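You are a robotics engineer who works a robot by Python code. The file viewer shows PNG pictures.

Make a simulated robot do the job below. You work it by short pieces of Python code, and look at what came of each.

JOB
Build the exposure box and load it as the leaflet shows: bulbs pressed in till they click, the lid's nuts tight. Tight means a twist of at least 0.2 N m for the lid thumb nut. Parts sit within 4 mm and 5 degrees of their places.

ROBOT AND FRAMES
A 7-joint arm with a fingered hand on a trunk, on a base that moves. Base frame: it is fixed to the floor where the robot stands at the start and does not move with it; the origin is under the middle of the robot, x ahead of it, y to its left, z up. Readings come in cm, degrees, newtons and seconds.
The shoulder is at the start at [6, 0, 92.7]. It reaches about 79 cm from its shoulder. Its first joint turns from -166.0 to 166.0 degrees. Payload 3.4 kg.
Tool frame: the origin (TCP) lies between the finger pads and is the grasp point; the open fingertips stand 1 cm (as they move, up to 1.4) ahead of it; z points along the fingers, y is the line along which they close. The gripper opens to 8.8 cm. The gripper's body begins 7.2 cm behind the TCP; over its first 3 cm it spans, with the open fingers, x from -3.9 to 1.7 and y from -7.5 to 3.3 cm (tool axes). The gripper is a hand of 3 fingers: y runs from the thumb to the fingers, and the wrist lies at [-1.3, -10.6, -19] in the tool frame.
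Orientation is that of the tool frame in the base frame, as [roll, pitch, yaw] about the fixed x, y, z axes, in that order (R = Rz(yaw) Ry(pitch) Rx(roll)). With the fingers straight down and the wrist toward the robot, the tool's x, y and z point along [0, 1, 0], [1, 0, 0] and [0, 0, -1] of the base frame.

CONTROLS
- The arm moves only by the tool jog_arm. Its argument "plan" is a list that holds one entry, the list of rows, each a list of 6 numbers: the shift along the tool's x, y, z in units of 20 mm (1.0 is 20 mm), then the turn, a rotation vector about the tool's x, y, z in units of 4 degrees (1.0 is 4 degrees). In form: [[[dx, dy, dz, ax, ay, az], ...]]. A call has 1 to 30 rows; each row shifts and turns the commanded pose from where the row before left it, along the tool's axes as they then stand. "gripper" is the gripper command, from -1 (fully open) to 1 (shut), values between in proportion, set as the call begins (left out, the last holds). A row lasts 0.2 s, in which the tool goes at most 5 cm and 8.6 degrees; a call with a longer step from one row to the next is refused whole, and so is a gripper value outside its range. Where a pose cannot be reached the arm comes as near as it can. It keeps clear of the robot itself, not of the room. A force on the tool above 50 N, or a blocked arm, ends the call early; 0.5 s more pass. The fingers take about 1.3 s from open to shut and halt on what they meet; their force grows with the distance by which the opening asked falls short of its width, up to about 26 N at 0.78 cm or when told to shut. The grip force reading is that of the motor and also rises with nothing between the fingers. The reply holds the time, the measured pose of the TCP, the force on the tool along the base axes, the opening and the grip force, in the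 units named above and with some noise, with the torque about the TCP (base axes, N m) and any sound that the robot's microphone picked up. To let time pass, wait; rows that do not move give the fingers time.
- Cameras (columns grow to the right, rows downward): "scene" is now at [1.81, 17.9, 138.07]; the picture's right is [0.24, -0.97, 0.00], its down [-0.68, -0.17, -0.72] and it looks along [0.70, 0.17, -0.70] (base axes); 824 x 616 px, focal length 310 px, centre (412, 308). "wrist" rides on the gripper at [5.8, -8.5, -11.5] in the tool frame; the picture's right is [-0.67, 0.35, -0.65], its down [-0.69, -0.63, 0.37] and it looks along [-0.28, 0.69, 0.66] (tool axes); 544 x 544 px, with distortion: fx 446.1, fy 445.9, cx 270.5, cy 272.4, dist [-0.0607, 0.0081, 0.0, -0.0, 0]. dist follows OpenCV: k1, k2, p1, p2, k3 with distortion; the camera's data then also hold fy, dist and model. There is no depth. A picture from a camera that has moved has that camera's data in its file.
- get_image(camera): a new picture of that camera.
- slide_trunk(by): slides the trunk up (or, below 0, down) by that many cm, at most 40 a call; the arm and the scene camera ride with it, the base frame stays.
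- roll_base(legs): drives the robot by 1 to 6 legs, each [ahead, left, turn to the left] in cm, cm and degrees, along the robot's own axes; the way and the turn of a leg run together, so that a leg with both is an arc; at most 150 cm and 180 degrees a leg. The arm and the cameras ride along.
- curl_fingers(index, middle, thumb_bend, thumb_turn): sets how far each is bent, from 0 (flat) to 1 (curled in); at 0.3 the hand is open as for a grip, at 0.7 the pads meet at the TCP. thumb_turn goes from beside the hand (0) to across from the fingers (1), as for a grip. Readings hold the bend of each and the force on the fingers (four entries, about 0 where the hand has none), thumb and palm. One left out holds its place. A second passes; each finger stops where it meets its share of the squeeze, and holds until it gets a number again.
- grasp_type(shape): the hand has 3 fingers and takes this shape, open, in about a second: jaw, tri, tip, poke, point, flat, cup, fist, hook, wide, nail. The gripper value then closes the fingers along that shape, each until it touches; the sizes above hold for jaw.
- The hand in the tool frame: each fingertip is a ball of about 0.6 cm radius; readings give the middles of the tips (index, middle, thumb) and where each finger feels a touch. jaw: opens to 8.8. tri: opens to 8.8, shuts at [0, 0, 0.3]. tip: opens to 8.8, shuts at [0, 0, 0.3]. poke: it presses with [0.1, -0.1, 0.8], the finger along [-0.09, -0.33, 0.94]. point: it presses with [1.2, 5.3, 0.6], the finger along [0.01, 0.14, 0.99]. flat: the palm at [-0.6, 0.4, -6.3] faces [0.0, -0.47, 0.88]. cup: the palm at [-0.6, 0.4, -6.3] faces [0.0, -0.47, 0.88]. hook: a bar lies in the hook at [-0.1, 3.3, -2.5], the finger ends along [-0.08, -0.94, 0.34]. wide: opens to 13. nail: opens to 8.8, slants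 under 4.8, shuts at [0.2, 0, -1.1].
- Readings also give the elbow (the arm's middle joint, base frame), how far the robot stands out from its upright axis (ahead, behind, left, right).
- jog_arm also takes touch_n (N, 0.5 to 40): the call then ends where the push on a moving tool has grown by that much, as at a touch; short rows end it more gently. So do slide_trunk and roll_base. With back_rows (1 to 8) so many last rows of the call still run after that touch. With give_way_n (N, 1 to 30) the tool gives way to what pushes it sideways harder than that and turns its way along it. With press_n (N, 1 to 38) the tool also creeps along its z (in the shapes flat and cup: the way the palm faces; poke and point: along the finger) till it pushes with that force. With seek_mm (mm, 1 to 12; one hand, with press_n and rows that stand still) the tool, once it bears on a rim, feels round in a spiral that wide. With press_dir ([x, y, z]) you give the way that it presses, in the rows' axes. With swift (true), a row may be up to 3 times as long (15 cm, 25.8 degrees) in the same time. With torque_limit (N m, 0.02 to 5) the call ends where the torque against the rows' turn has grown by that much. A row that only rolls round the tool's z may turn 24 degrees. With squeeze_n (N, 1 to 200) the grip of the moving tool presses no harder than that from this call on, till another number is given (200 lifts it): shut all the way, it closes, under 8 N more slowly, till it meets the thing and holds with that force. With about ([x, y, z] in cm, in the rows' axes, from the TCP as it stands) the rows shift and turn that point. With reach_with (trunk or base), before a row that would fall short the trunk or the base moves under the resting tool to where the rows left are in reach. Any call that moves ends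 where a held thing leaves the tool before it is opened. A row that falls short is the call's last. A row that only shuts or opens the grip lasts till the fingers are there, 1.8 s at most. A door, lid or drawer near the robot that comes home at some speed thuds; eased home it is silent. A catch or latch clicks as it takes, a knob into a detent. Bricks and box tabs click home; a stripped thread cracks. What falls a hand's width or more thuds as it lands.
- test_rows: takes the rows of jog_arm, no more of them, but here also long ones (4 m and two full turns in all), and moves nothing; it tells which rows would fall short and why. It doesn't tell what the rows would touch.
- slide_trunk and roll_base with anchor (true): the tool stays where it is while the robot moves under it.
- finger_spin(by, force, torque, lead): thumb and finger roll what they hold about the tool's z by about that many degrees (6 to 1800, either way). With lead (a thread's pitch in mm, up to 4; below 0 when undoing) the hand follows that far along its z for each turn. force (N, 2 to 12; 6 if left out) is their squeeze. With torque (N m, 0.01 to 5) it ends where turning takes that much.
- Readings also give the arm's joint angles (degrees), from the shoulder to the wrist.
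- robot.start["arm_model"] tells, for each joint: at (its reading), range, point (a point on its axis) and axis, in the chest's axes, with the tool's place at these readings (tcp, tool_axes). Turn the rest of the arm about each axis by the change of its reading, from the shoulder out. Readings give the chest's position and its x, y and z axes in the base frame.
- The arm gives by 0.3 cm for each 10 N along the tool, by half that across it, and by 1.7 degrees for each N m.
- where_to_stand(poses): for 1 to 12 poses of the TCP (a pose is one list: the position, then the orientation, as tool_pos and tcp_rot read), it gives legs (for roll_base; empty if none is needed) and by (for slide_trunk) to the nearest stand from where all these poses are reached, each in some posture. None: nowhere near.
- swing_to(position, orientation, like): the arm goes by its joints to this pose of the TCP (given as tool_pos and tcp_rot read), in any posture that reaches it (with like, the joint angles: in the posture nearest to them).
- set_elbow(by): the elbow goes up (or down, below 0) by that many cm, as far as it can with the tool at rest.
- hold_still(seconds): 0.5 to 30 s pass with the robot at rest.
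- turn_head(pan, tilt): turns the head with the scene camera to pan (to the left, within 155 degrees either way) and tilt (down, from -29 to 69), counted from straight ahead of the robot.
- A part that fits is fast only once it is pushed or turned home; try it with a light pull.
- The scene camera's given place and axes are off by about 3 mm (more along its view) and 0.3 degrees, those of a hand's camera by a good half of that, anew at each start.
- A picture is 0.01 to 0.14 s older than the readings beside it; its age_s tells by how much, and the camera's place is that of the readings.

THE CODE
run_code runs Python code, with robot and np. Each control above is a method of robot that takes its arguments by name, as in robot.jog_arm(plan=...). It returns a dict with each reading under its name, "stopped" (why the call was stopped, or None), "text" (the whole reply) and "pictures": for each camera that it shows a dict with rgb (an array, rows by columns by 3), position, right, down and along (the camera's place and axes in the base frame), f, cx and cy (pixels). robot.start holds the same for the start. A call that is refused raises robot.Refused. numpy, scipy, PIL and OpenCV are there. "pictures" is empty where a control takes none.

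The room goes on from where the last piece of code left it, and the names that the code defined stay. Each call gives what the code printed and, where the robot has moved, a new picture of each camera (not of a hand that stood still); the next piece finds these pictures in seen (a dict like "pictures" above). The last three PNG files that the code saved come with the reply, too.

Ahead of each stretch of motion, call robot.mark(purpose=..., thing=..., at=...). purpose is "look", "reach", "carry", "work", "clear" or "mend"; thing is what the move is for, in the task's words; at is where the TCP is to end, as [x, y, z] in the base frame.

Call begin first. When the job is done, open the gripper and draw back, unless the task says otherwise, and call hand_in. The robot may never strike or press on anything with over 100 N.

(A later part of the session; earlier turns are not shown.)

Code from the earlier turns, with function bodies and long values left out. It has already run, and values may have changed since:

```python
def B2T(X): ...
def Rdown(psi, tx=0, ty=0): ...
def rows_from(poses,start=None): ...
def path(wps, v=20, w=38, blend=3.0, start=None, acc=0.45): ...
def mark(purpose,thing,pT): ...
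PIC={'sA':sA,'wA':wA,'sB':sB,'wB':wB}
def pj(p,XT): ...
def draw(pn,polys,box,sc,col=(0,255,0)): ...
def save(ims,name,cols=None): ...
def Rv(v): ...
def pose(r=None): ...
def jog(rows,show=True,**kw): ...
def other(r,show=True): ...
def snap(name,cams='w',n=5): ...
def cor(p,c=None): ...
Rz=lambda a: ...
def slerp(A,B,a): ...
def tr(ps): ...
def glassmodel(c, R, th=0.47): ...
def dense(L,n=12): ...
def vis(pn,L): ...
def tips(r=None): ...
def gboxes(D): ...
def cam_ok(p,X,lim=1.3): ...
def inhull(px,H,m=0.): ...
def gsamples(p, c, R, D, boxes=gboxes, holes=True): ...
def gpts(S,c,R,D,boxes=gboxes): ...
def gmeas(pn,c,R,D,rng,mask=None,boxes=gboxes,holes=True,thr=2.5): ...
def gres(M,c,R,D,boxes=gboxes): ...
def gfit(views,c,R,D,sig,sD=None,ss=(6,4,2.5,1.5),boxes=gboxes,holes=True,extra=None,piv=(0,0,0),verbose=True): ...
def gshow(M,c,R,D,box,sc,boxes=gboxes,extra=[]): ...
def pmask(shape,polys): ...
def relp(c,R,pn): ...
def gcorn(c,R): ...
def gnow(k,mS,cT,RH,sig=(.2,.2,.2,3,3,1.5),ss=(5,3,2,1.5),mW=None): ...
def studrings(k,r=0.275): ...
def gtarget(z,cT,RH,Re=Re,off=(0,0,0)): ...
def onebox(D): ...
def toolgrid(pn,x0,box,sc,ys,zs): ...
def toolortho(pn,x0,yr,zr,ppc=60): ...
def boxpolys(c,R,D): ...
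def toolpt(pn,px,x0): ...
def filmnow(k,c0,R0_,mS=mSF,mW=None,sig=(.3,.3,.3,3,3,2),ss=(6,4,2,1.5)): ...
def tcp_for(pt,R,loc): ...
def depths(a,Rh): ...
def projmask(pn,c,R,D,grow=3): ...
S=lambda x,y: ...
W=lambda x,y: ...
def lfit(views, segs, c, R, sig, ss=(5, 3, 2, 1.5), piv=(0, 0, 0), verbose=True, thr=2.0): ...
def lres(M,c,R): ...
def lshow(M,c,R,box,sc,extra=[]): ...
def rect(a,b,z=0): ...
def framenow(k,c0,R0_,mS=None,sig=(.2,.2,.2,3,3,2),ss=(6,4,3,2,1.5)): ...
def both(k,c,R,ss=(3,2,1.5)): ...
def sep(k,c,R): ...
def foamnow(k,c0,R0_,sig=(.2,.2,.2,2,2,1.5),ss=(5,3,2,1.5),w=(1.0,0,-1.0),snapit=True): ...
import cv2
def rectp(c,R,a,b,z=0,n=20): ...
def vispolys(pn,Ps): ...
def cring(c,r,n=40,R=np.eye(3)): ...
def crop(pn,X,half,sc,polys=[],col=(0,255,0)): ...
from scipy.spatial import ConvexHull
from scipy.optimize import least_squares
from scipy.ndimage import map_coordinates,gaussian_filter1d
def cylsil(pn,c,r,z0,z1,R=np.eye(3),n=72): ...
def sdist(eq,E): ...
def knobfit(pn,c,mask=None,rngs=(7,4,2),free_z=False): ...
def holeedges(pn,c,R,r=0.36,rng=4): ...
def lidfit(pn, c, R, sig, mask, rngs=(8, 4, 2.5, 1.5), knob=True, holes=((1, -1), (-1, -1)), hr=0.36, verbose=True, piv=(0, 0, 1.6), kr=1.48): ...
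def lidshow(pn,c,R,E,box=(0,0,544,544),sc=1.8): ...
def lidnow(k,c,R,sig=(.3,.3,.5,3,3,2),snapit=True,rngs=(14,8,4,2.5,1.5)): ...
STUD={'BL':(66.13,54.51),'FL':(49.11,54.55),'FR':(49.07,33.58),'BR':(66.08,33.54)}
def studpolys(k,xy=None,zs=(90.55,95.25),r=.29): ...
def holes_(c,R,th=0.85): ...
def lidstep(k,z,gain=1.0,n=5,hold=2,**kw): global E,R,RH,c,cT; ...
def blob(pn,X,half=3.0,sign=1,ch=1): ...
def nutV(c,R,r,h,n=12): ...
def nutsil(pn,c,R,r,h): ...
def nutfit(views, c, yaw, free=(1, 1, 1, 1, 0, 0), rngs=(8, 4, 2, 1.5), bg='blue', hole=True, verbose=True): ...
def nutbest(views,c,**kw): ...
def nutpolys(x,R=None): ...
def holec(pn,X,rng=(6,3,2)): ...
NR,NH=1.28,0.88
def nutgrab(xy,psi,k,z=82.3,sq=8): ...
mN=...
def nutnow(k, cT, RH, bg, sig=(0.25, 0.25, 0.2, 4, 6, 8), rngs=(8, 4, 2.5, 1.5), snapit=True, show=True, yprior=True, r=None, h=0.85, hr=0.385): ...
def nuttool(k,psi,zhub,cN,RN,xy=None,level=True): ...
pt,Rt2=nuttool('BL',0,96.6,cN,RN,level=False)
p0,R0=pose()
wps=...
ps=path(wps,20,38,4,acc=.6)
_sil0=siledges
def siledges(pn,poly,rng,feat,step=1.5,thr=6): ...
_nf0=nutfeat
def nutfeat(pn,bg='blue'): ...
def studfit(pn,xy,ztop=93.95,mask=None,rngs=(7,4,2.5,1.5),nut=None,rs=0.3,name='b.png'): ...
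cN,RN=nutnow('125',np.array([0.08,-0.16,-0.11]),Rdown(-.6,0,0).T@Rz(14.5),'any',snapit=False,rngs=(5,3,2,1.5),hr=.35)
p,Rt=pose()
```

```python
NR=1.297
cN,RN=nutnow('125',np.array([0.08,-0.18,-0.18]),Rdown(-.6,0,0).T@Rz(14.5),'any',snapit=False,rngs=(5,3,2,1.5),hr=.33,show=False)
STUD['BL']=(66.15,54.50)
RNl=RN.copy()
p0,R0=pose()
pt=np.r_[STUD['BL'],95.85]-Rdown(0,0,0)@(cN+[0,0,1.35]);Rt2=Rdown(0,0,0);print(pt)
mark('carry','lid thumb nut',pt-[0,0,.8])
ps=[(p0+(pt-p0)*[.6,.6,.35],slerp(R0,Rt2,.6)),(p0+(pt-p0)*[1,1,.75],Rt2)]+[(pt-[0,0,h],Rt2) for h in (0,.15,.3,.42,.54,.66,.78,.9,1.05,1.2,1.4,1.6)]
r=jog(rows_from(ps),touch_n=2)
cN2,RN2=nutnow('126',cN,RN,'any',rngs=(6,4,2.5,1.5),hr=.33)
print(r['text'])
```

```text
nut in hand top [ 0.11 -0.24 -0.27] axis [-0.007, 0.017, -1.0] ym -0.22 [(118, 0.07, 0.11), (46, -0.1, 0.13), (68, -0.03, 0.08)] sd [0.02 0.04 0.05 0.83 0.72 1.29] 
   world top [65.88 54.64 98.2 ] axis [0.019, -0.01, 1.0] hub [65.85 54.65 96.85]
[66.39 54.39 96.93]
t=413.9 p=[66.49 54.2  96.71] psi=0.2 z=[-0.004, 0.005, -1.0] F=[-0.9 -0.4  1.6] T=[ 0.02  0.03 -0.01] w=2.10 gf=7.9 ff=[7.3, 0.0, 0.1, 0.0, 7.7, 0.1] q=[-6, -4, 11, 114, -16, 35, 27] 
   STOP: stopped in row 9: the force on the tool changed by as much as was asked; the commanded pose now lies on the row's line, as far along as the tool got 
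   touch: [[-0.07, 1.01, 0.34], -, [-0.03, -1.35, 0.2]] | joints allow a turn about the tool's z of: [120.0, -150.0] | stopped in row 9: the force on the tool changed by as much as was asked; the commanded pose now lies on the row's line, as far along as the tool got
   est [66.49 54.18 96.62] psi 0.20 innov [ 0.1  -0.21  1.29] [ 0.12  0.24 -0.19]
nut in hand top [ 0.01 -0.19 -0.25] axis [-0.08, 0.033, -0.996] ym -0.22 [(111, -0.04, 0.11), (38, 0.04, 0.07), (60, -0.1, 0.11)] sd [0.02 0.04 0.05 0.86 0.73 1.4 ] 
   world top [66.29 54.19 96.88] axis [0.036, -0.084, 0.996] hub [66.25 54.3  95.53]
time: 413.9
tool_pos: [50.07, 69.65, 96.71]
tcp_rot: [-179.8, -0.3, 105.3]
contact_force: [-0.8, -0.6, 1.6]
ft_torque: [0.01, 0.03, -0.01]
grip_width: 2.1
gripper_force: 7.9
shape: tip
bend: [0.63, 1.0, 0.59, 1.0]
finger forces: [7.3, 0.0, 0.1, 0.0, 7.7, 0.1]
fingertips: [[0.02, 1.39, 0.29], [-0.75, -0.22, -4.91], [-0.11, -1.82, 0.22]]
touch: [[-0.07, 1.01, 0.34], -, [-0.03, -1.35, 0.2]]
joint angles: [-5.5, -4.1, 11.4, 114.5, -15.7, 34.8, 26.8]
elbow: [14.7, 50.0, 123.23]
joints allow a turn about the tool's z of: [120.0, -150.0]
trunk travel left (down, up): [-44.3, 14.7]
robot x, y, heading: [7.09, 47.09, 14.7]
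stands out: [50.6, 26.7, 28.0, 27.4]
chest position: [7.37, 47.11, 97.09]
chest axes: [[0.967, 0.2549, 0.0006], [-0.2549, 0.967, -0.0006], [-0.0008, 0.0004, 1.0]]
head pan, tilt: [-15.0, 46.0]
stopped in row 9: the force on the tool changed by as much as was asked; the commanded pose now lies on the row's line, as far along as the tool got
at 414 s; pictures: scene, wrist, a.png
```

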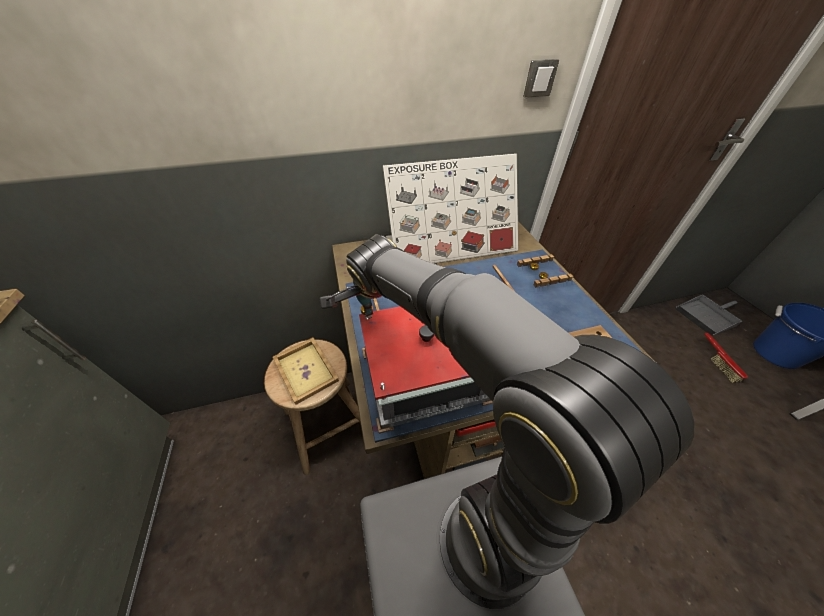

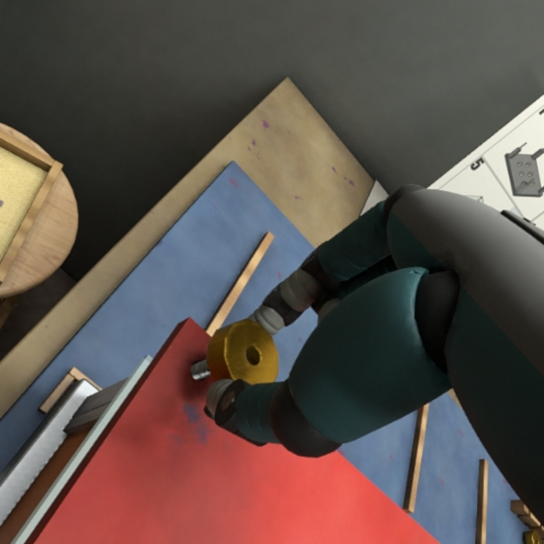

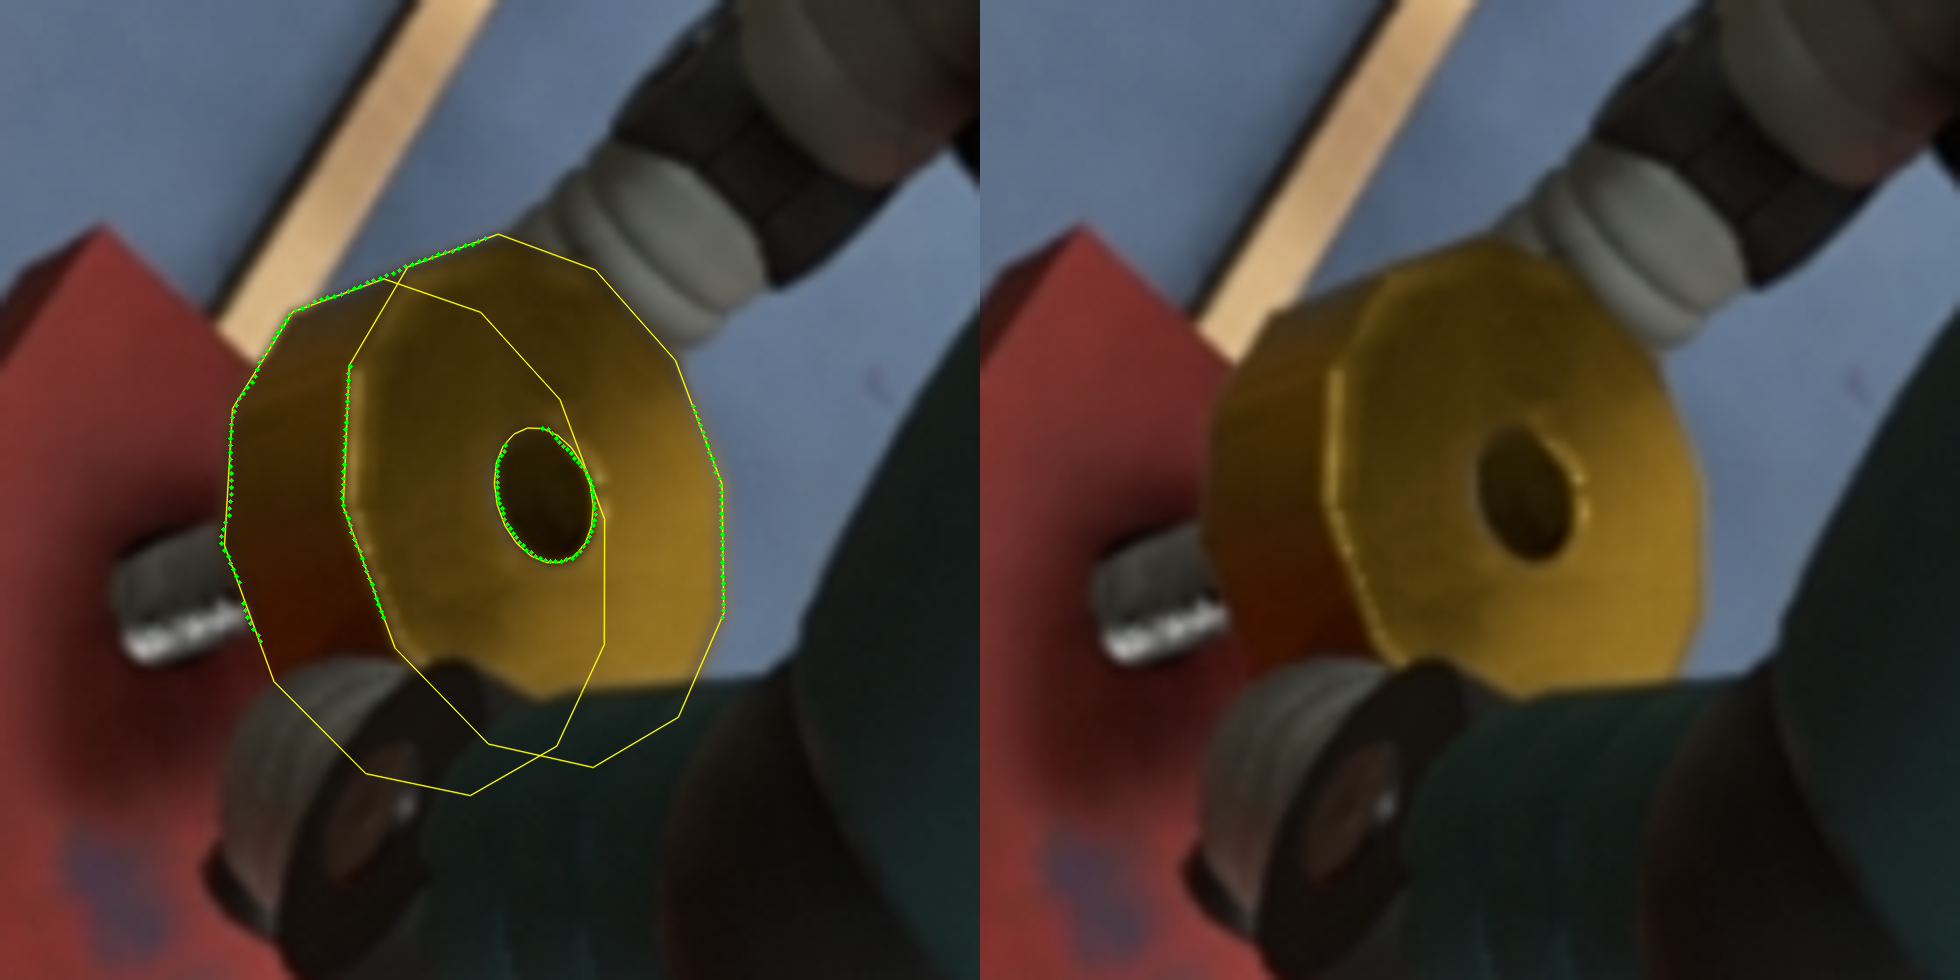

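```python
p,Rt=pose();sx=studfit('w126',STUD['BL'],nut=(p+Rt@cN2,Rt@RN2))
mLN=pmask((544,544),[[(195,330),(235,300),(262,285),(300,255),(385,180),(544,200),(544,544),(470,544),(440,420),(340,465),(240,450),(198,415)]])
mLN[:, :]|=0
def lidrel(pn,c0=(57.62,44.06,93.95),sig=(.3,.3,.3,.3,.3,.3)):
    segs=[((12,10,0),(12,-10,0)),((12,-10,0),(-12,-10,0)),((12,10,0),(-12,10,0)),((-12,10,0),(-12,-10,0))]
    return lfit([(pn,mLN)],segs,np.array(c0),Rz(89.75),sig,ss=(8,5,3,2),piv=(10.5,-8.5,0))
for pn in ('w125','w126'):
    c,R,Ms=lidrel(pn);print(pn,'BL hole',c+R@[10.49,-8.5,0],'tool',PIC[pn]['tool'][0])
save([lshow(Ms[0],c,R,np.array([0,280,420,544]),3.5)],'a.png')
```

```text
stud [66.24 54.47  0.32] 13 55
c [57.62 44.27 93.91] yaw 89.60 n [-0.001, 0.0, 1.0] res [('w125', 93, 0.04)] sd [0.07 0.16 0.25 0.29 0.25 0.16]
w125 BL hole [66.19 54.7  93.92] tool [66.12 54.52 97.93]
c [57.68 44.24 93.96] yaw 89.63 n [-0.001, 0.0, 1.0] res [('w126', 90, 0.05)] sd [0.06 0.17 0.24 0.29 0.24 0.16]
w126 BL hole [66.25 54.68 93.97] tool [66.49 54.18 96.62]
at 414 s; pictures: b.png, a.png
```

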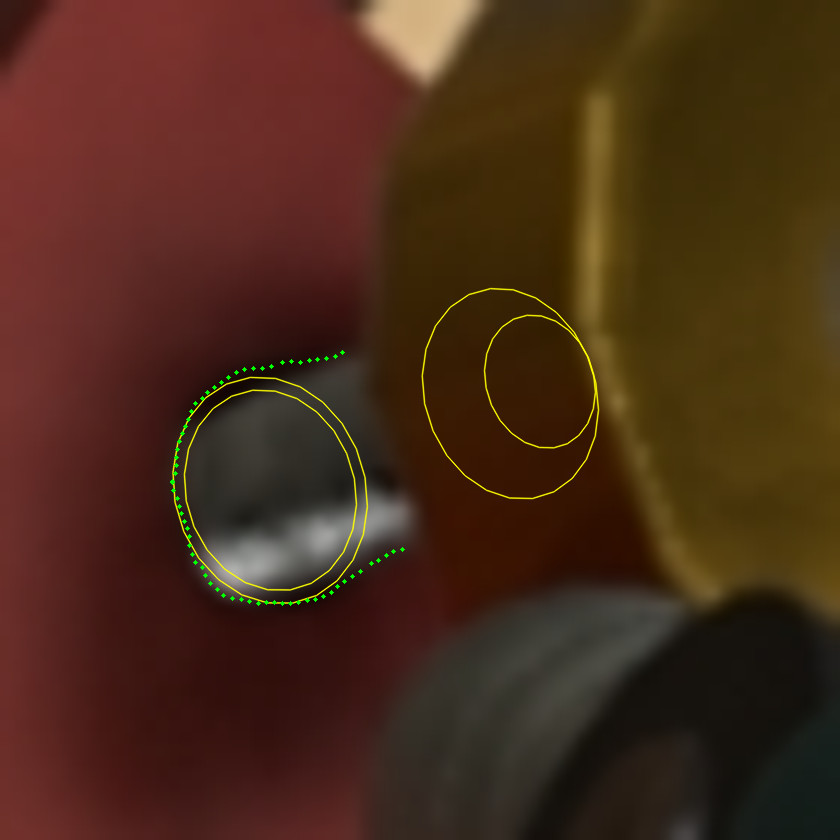

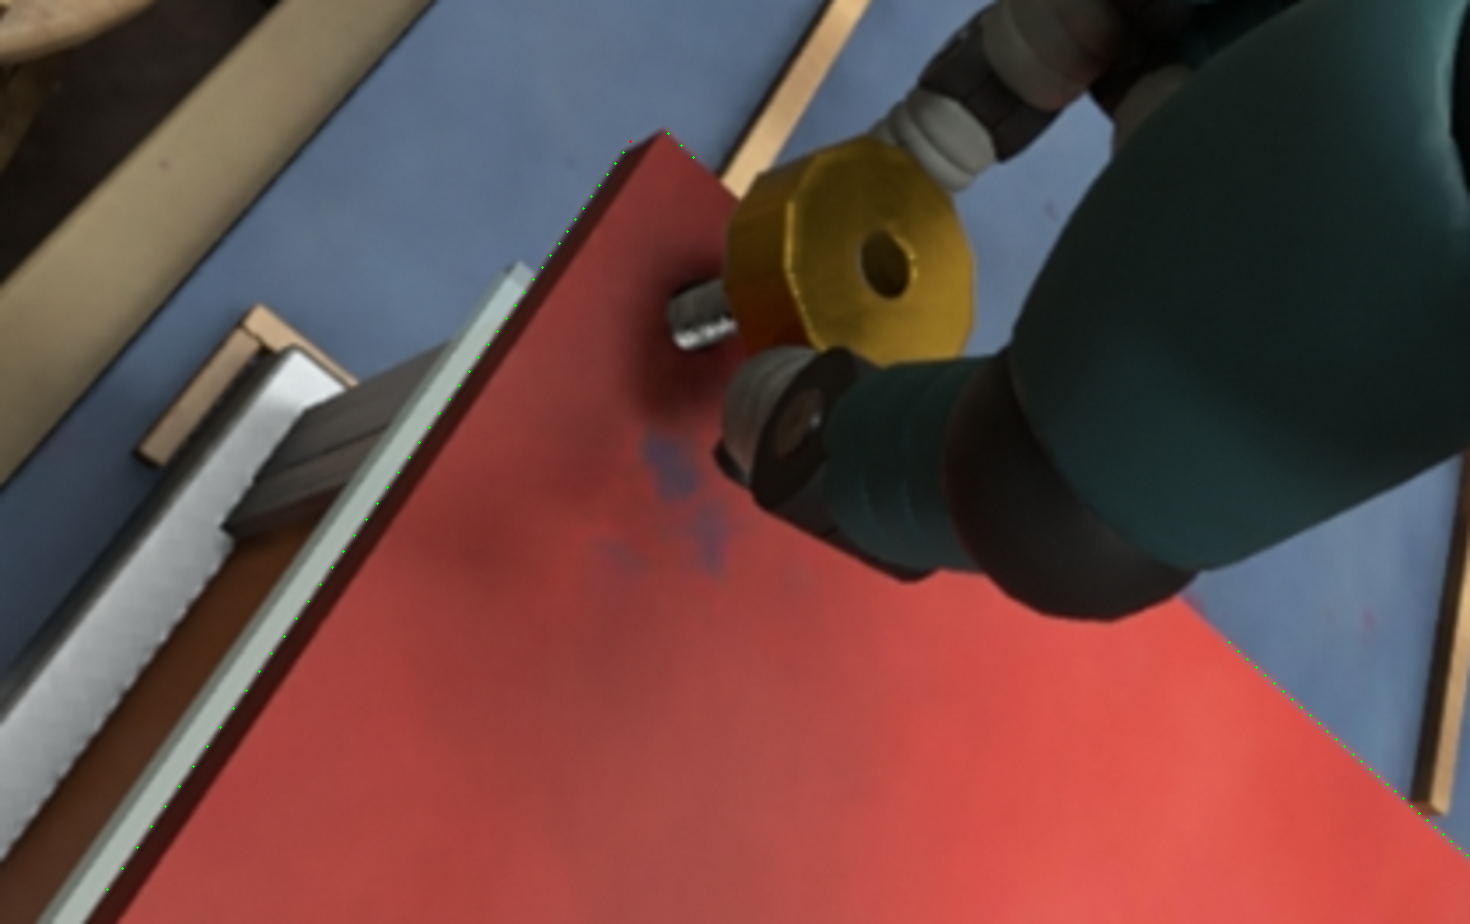

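```python
p0,R0=pose();mark('work','lid thumb nut',p0+[-.05,.24,-.3])
r=jog(rows_from([(p0+np.array([-.05,.25,0])*a,R0) for a in (.33,.67,1)])+[[0]*6]*4,press_n=2)
cN2,RN2=nutnow('127',cN2,RN2,'any',rngs=(6,4,2.5,1.5),hr=.33)
p,Rt=pose();sx=studfit('w127',(66.22,54.47),nut=(p+Rt@cN2,Rt@RN2))
print(r['text'])
```

```text
t=415.7 p=[66.32 54.48 96.32] psi=0.2 z=[-0.004, 0.005, -1.0] F=[-0.5  0.3 -0.4] T=[-0.   -0.01  0.  ] w=2.10 gf=8.4 ff=[7.3, 0.0, 0.0, 0.1, 7.3, 0.0] q=[-6, -4, 12, 115, -16, 34, 28]  
   mean force: [-0.05, 0.34, -0.26] | touch: [[-0.02, 0.98, 0.3], -, [-0.01, -1.34, 0.17]] | joints allow a turn about the tool's z of: [120.0, -150.0]
   est [66.31 54.45 96.29] psi 0.26 innov [-0.13  0.03 -0.33] [ 0.    0.02 -0.06]
nut in hand top [ 0.07 -0.22 -0.24] axis [-0.002, 0.02, -1.0] ym -0.22 [(116, 0.03, 0.13), (42, 0.02, 0.1), (52, -0.0, 0.07)] sd [0.02 0.04 0.05 0.87 0.76 1.42] 
   world top [66.09 54.52 96.54] axis [0.023, -0.006, 1.0] hub [66.06 54.53 95.19]
stud [66.08 54.46  0.3 ] 0 31
time: 415.7
tool_pos: [49.84, 69.88, 96.32]
tcp_rot: [-179.8, -0.3, 105.3]
contact_force: [-0.6, 0.2, -0.4]
mean force: [-0.05, 0.34, -0.26]
ft_torque: [0.0, -0.01, 0.0]
grip_width: 2.1
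gripper_force: 8.4
shape: tip
bend: [0.63, 1.0, 0.59, 1.0]
finger forces: [7.3, 0.0, 0.0, 0.1, 7.3, 0.0]
fingertips: [[0.02, 1.39, 0.29], [-0.75, -0.22, -4.91], [-0.11, -1.82, 0.22]]
touch: [[-0.02, 0.98, 0.3], -, [-0.01, -1.34, 0.17]]
joint angles: [-5.7, -4.0, 11.8, 114.9, -16.4, 34.5, 28.0]
elbow: [14.7, 50.0, 123.23]
joints allow a turn about the tool's z of: [120.0, -150.0]
trunk travel left (down, up): [-44.3, 14.7]
robot x, y, heading: [7.09, 47.1, 14.7]
stands out: [50.5, 26.7, 28.0, 27.4]
chest position: [7.39, 47.12, 97.1]
chest axes: [[0.967, 0.2549, 0.0004], [-0.2549, 0.967, -0.0007], [-0.0006, 0.0006, 1.0]]
head pan, tilt: [-15.0, 46.0]
at 416 s; pictures: scene, wrist, a.png, b.png
```

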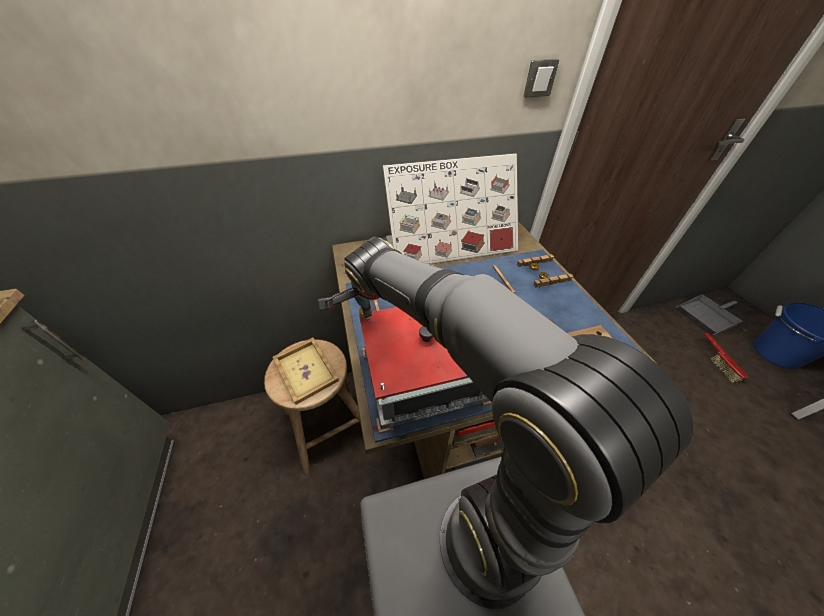

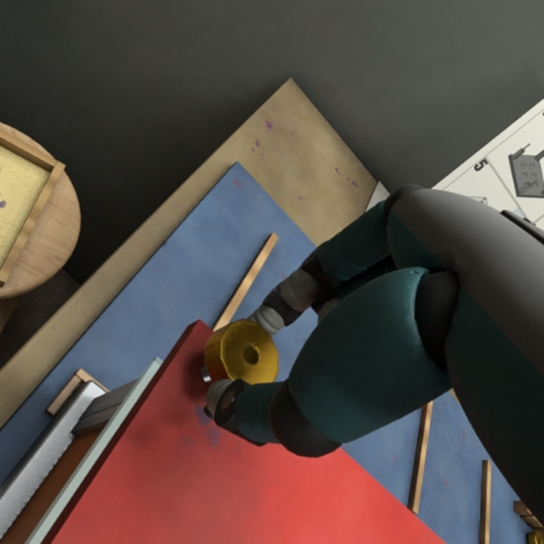

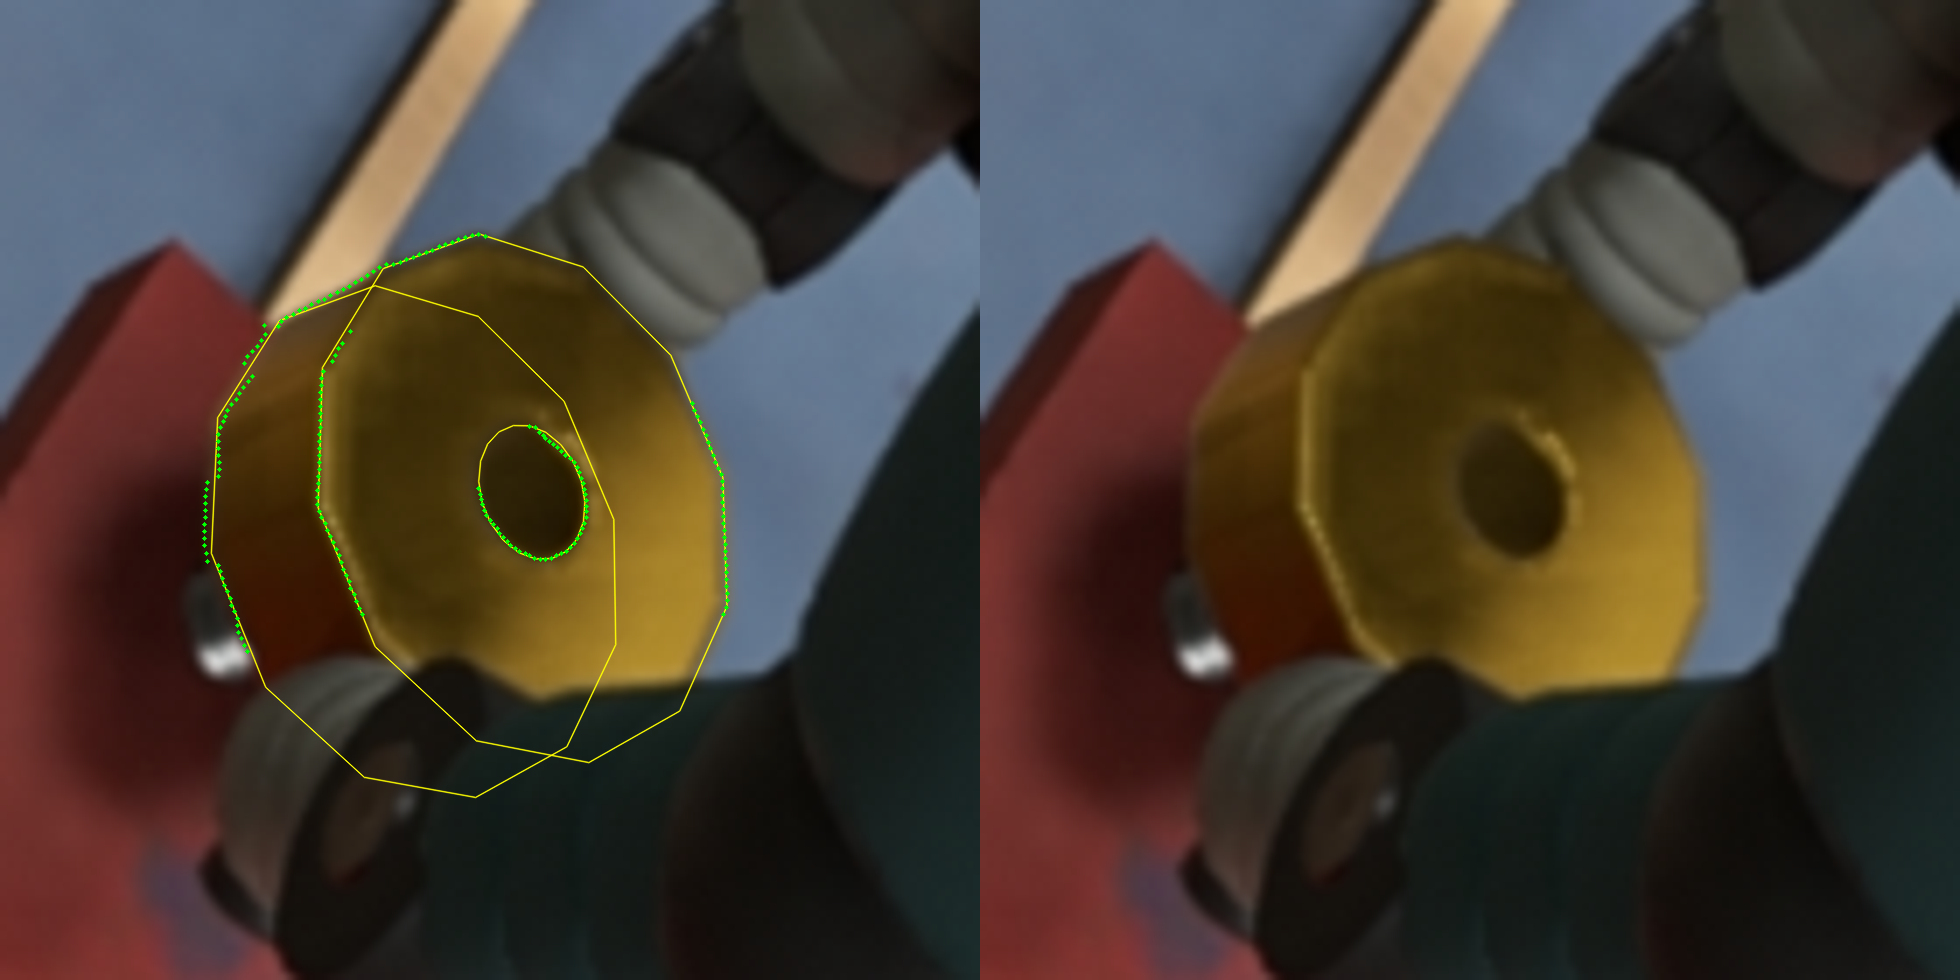

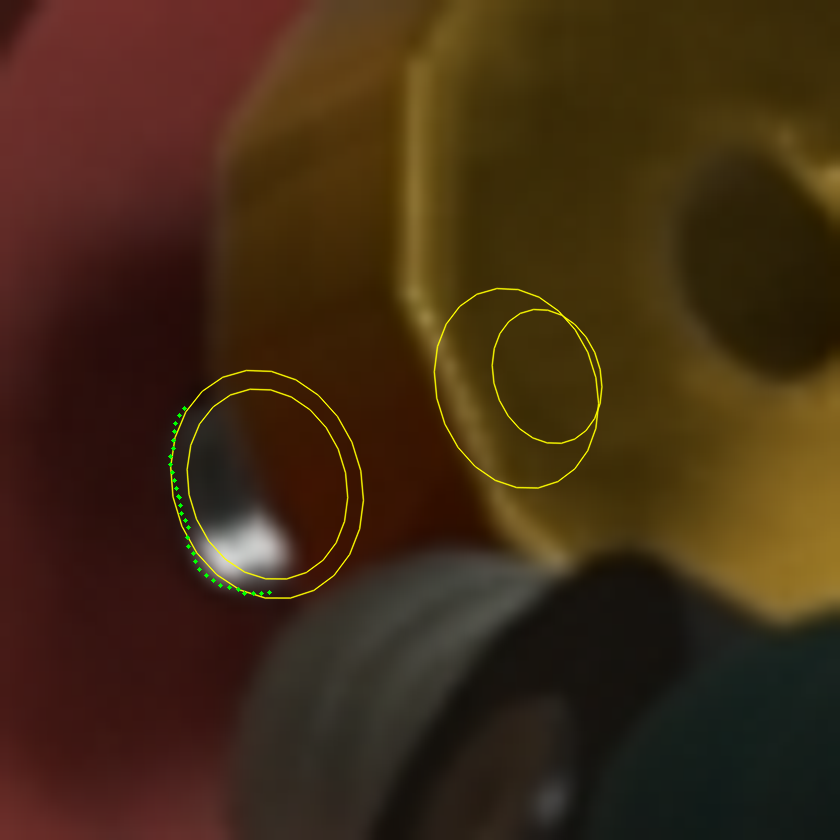

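```python
p0,R0=pose();mark('work','lid thumb nut',p0+[0,0,-.5])
r=jog(rows_from([(p0+[0.01,-0.02,-h],R0) for h in np.arange(1,12)*.11]),touch_n=2)
cN2,RN2=nutnow('128',cN2,RN2,'any',rngs=(6,4,2.5,1.5),hr=.33)
print(r['text'])
```

```text
t=418.1 p=[66.29 54.4  95.51] psi=0.2 z=[-0.004, 0.005, -1.0] F=[-1.3  0.5 -0.1] T=[0.   0.   0.07] w=2.02 gf=7.9 ff=[6.4, 0.0, 0.0, 0.0, 7.4, 0.0] q=[-6, -4, 12, 116, -17, 33, 29] 
   STOP: stopped in row 10: the force on the tool changed by as much as was asked; the commanded pose now lies on the row's line, as far along as the tool got 
   touch: [[0.0, 1.0, 0.33], -, [0.11, -1.37, 0.17]] | joints allow a turn about the tool's z of: [120.0, -10.0] | stopped in row 10: the force on the tool changed by as much as was asked; the commanded pose now lies on the row's line, as far along as the tool got
   est [66.29 54.39 95.49] psi 0.19 innov [-0.02 -0.04  0.4 ] [-0.01  0.04  0.07]
nut in hand top [ 0.2  -0.39 -0.38] axis [-0.025, 0.007, -1.0] ym -0.30 [(106, 0.28, 0.29), (45, -0.17, 0.17), (58, -0.02, 0.1)] sd [0.02 0.04 0.05 0.95 0.85 1.52] 
   world top [65.9  54.59 95.87] axis [0.009, -0.031, 0.999] hub [65.89 54.64 94.52]
time: 418.1
tool_pos: [49.83, 69.79, 95.51]
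tcp_rot: [-179.8, -0.3, 105.3]
contact_force: [-1.4, 0.1, -0.1]
ft_torque: [0.0, 0.0, 0.07]
grip_width: 2.02
gripper_force: 7.9
shape: tip
bend: [0.63, 1.0, 0.58, 1.0]
finger forces: [6.4, 0.0, 0.0, 0.0, 7.4, 0.0]
fingertips: [[0.03, 1.3, 0.33], [-0.75, -0.22, -4.91], [0.1, -1.9, 0.19]]
touch: [[0.0, 1.0, 0.33], -, [0.11, -1.37, 0.17]]
joint angles: [-5.6, -3.5, 11.8, 115.9, -17.1, 33.0, 28.6]
elbow: [14.9, 49.67, 123.41]
joints allow a turn about the tool's z of: [120.0, -10.0]
trunk travel left (down, up): [-44.3, 14.7]
robot x, y, heading: [7.09, 47.1, 14.7]
stands out: [50.5, 26.7, 28.0, 27.4]
chest position: [7.37, 47.12, 97.1]
chest axes: [[0.967, 0.2549, 0.0006], [-0.2549, 0.967, -0.0007], [-0.0008, 0.0005, 1.0]]
head pan, tilt: [-15.0, 46.0]
stopped in row 10: the force on the tool changed by as much as was asked; the commanded pose now lies on the row's line, as far along as the tool got
at 418 s; pictures: scene, wrist, a.png
```

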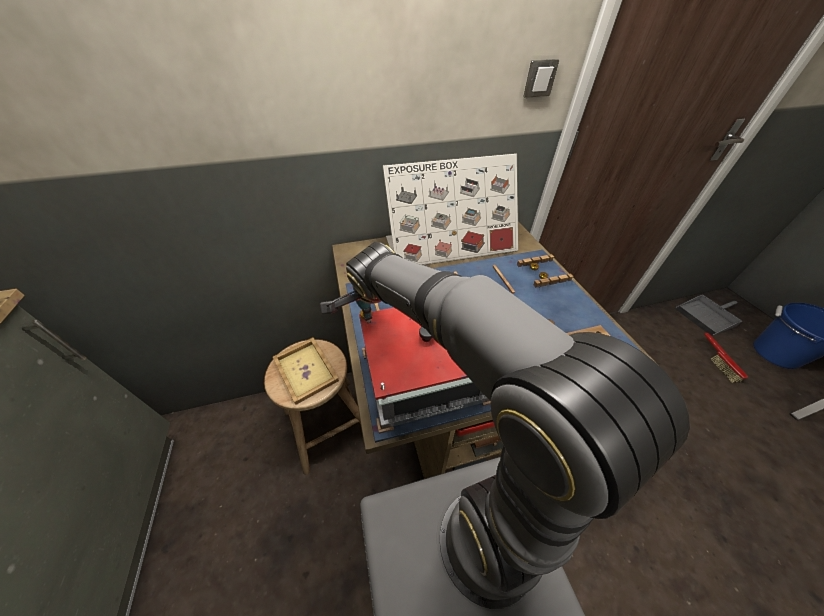

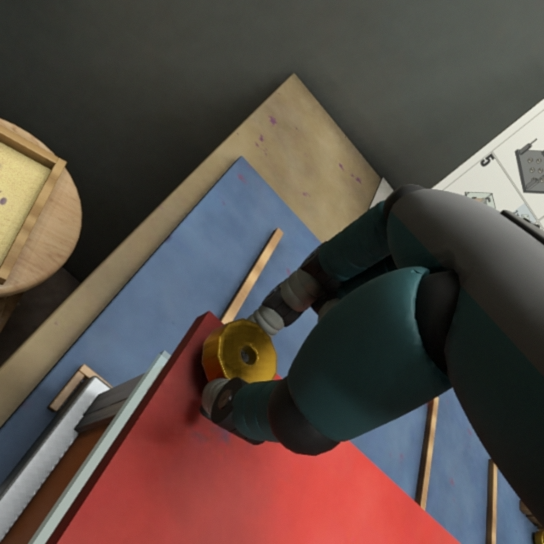

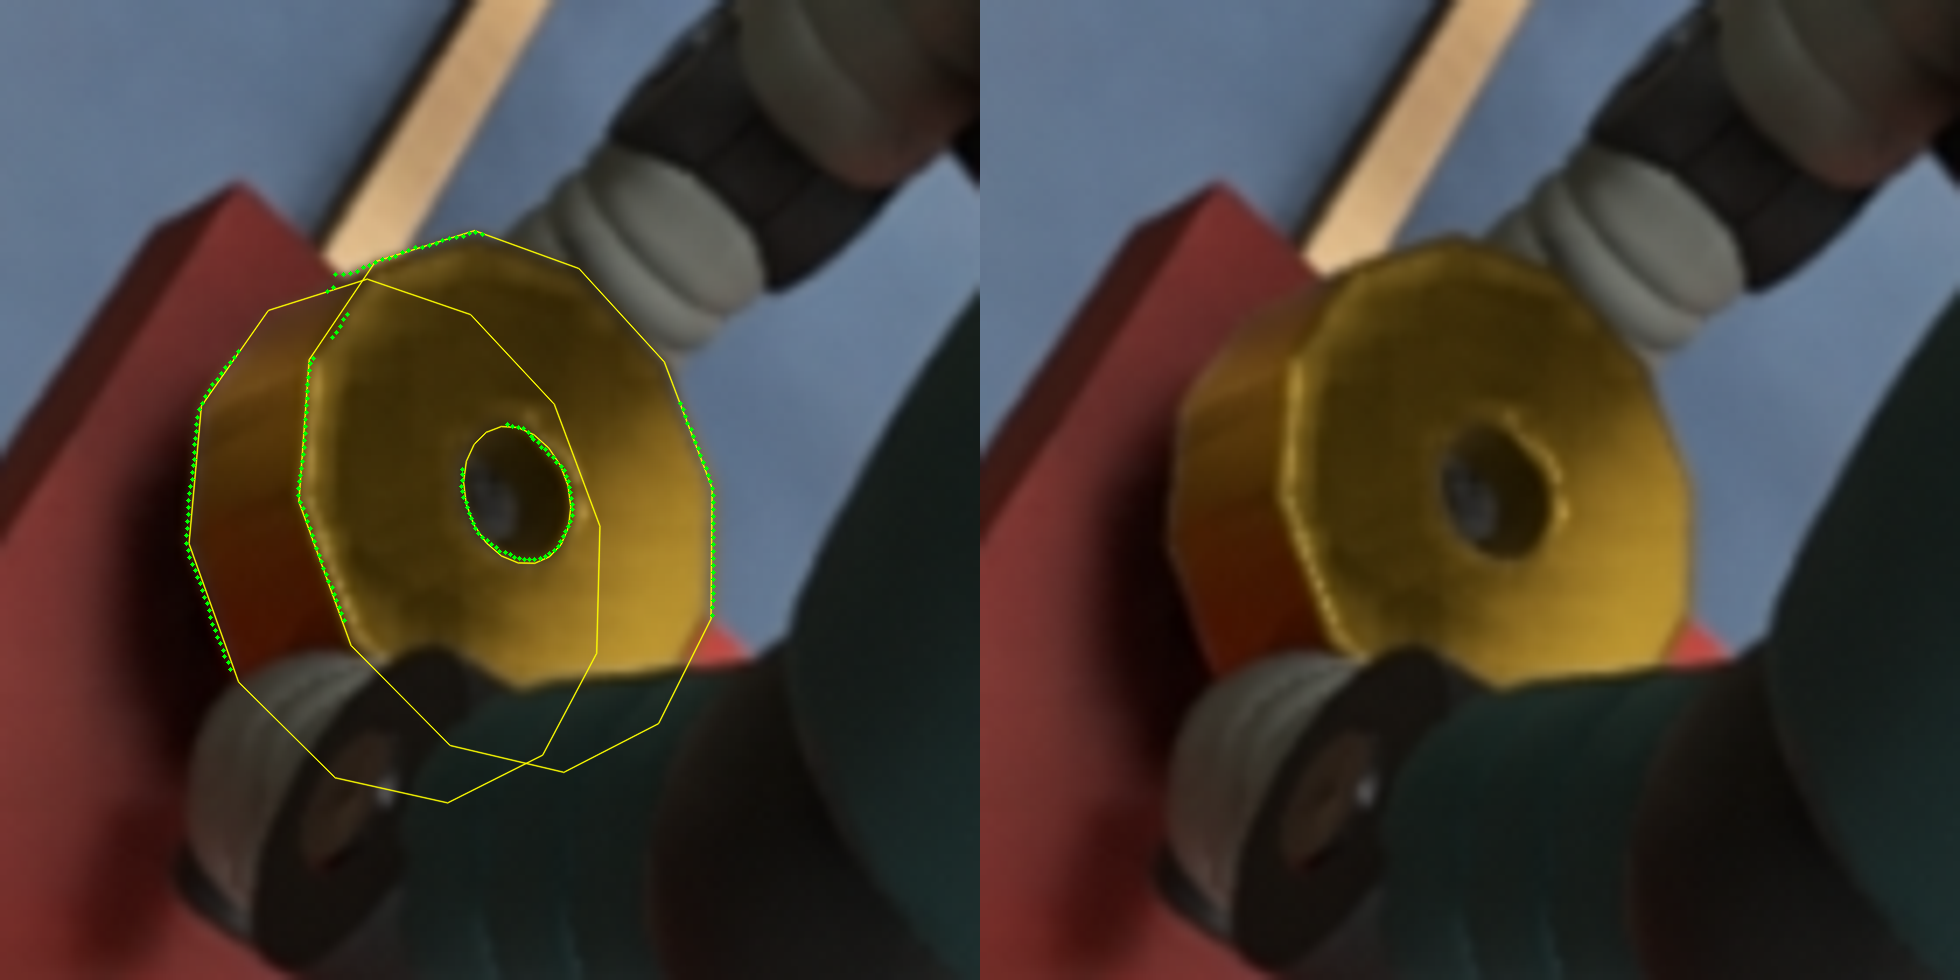

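```python
p0,R0=pose();mark('work','lid thumb nut',p0+[-.12,.06,-.3])
r=jog(rows_from([(p0+[-.12,0.06,0],R0)]))
def spin(**kw):
    r=robot.finger_spin(**kw);other(r);print([l for l in r['text'].split('\n') if not any(l.startswith(s) for s in ('time','tool_pos','tcp_rot','joint','elbow','trunk','robot x','stands','chest','head','shape','bend'))]);return r
r=spin(by=360,lead=1.0,torque=0.1,force=6)
print(pose()[0])
cN2,RN2=nutnow('129',np.array([.06,-.18,-.25]),RN2,'any',sig=(.25,.25,.25,1,1,20),rngs=(8,6,4,2.5,1.5),hr=.33,yprior=False)
```

```text
t=418.6 p=[66.27 54.43 95.5 ] psi=0.2 z=[-0.004, 0.005, -1.0] F=[ 0.6 -1.1  0.3] T=[-0.01  0.02 -0.01] w=2.02 gf=7.7 ff=[7.3, 0.0, 0.0, 0.1, 6.6, 0.0] q=[-6, -4, 12, 116, -17, 33, 29]  
   touch: [[0.05, 1.02, 0.27], -, [-0.02, -1.37, 0.14]] | joints allow a turn about the tool's z of: [120.0, -10.0]
   est [66.22 54.44 95.48] psi 0.18 innov [ 0.1  -0.03 -0.01] [-0.    0.    0.01]
t=441.1 p=[66.19 54.34 95.41] psi=0.2 z=[-0.004, 0.005, -1.0] F=[-0.8  0.6  0.1] T=[-0.01 -0.02 -0.02] w=2.70 gf=0.1 ff=[0.0, 0.1, 0.0, 0.1, 0.0, 0.0] q=[-6, -4, 12, 116, -17, 33, 29]  
   fingers rolled: 363.0 | strokes: 11
['contact_force: [-0.9, 0.4, 0.1]', 'ft_torque: [0.0, -0.02, -0.02]', 'grip_width: 2.7', 'gripper_force: 0.1', 'finger forces: [0.0, 0.1, 0.0, 0.1, 0.0, 0.0]', 'fingertips: [[0.73, 1.71, 0.31], [-0.69, -0.13, -4.32], [-0.67, -1.98, 0.22]]', 'fingers rolled: 363.0', 'strokes: 11']
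[66.22 54.44 95.48]
nut in hand top [ 0.16 -0.33 -0.38] axis [-0.026, 0.021, -0.999] ym -0.14 [(117, 0.07, 0.17), (47, -0.33, 0.33), (52, -0.02, 0.13)] sd [0.02 0.05 0.06 0.66 0.5  1.22] 
   world top [65.9  54.59 95.87] axis [0.023, -0.031, 0.999] hub [65.87 54.63 94.52]
at 441 s; pictures: scene, wrist, a.png
```

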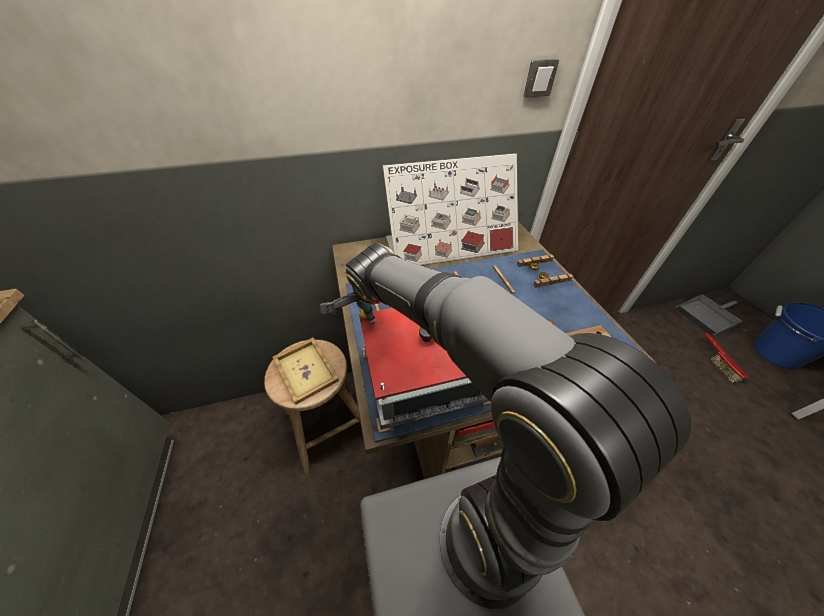

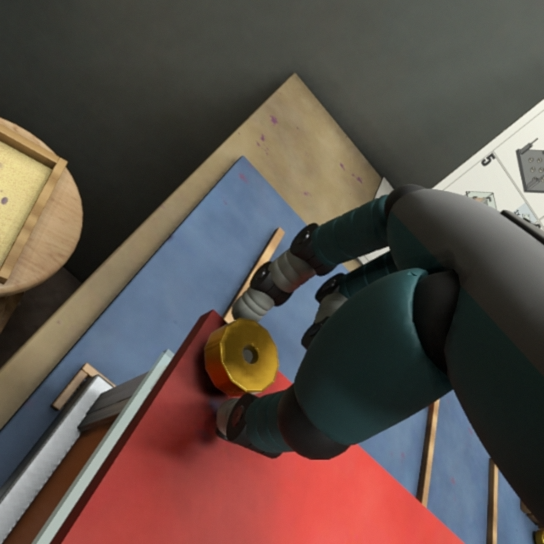

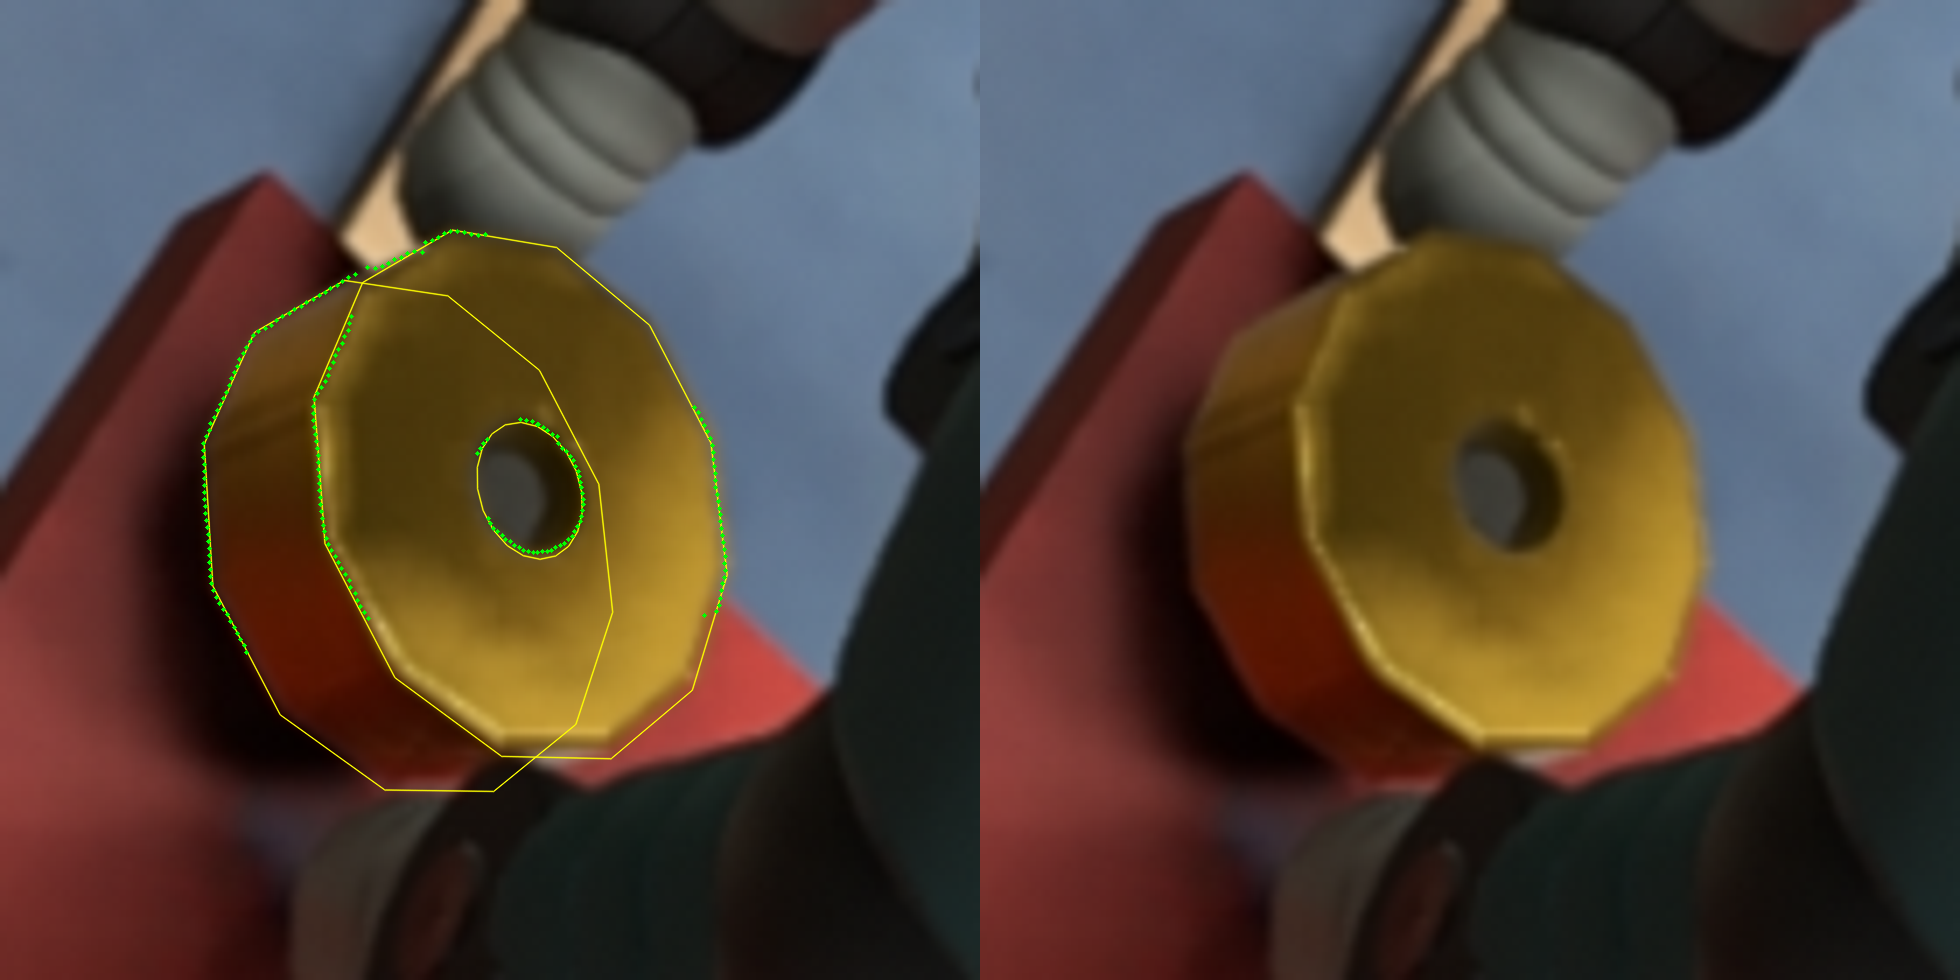

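```python
def lidscene(pn,mask=None,sig=(.1,.1,.3,2,2,.5)):
    segs=[((12,10,0),(12,-10,0)),((12,-10,0),(-12,-10,0)),((12,10,0),(-12,10,0)),((-12,10,0),(-12,-10,0))]
    return lfit([(pn,mask)],segs,np.array([57.62,44.1,93.95]),Rz(89.75),sig,ss=(4,3,2))
r=spin(by=1440,lead=1.0,torque=0.08,force=6)
print(r['text'].split('\n')[-3:],r['stopped'])
snap('130','ws',3)
b=np.array([175,285,315,425])
save([draw('w129',[],b,7),draw('w130',[],b,7)],'a.png')
save([crop(k,(52,50,93),45,10) for k in ('s129','s130')],'b.png')
```

```text
t=502.8 p=[66.22 54.59 95.05] psi=0.2 z=[-0.004, 0.005, -1.0] F=[-0.4 -0.8  0.2] T=[0.01 0.04 0.  ] w=3.11 gf=0.0 ff=[0.0, 0.0, 0.0, 0.0, 0.0, 0.0] q=[-6, -3, 12, 117, -18, 32, 29]  
   mean force: [-1.12, -0.73, -0.01] | fingers rolled: 1224.0 | strokes: 30
['contact_force: [-0.2, -0.9, 0.2]', 'mean force: [-1.12, -0.73, -0.01]', 'ft_torque: [0.0, 0.04, 0.0]', 'grip_width: 3.11', 'gripper_force: 0.0', 'finger forces: [0.0, 0.0, 0.0, 0.0, 0.0, 0.0]', 'fingertips: [[-0.09, 2.09, 0.25], [-0.73, -0.31, -3.98], [0.06, -2.31, 0.2]]', 'fingers rolled: 1224.0', 'strokes: 30']
['head pan, tilt: [-15.0, 46.0]', 'fingers rolled: 1224.0', 'strokes: 30'] None
at 503 s; pictures: scene, wrist, a.png, b.png
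```

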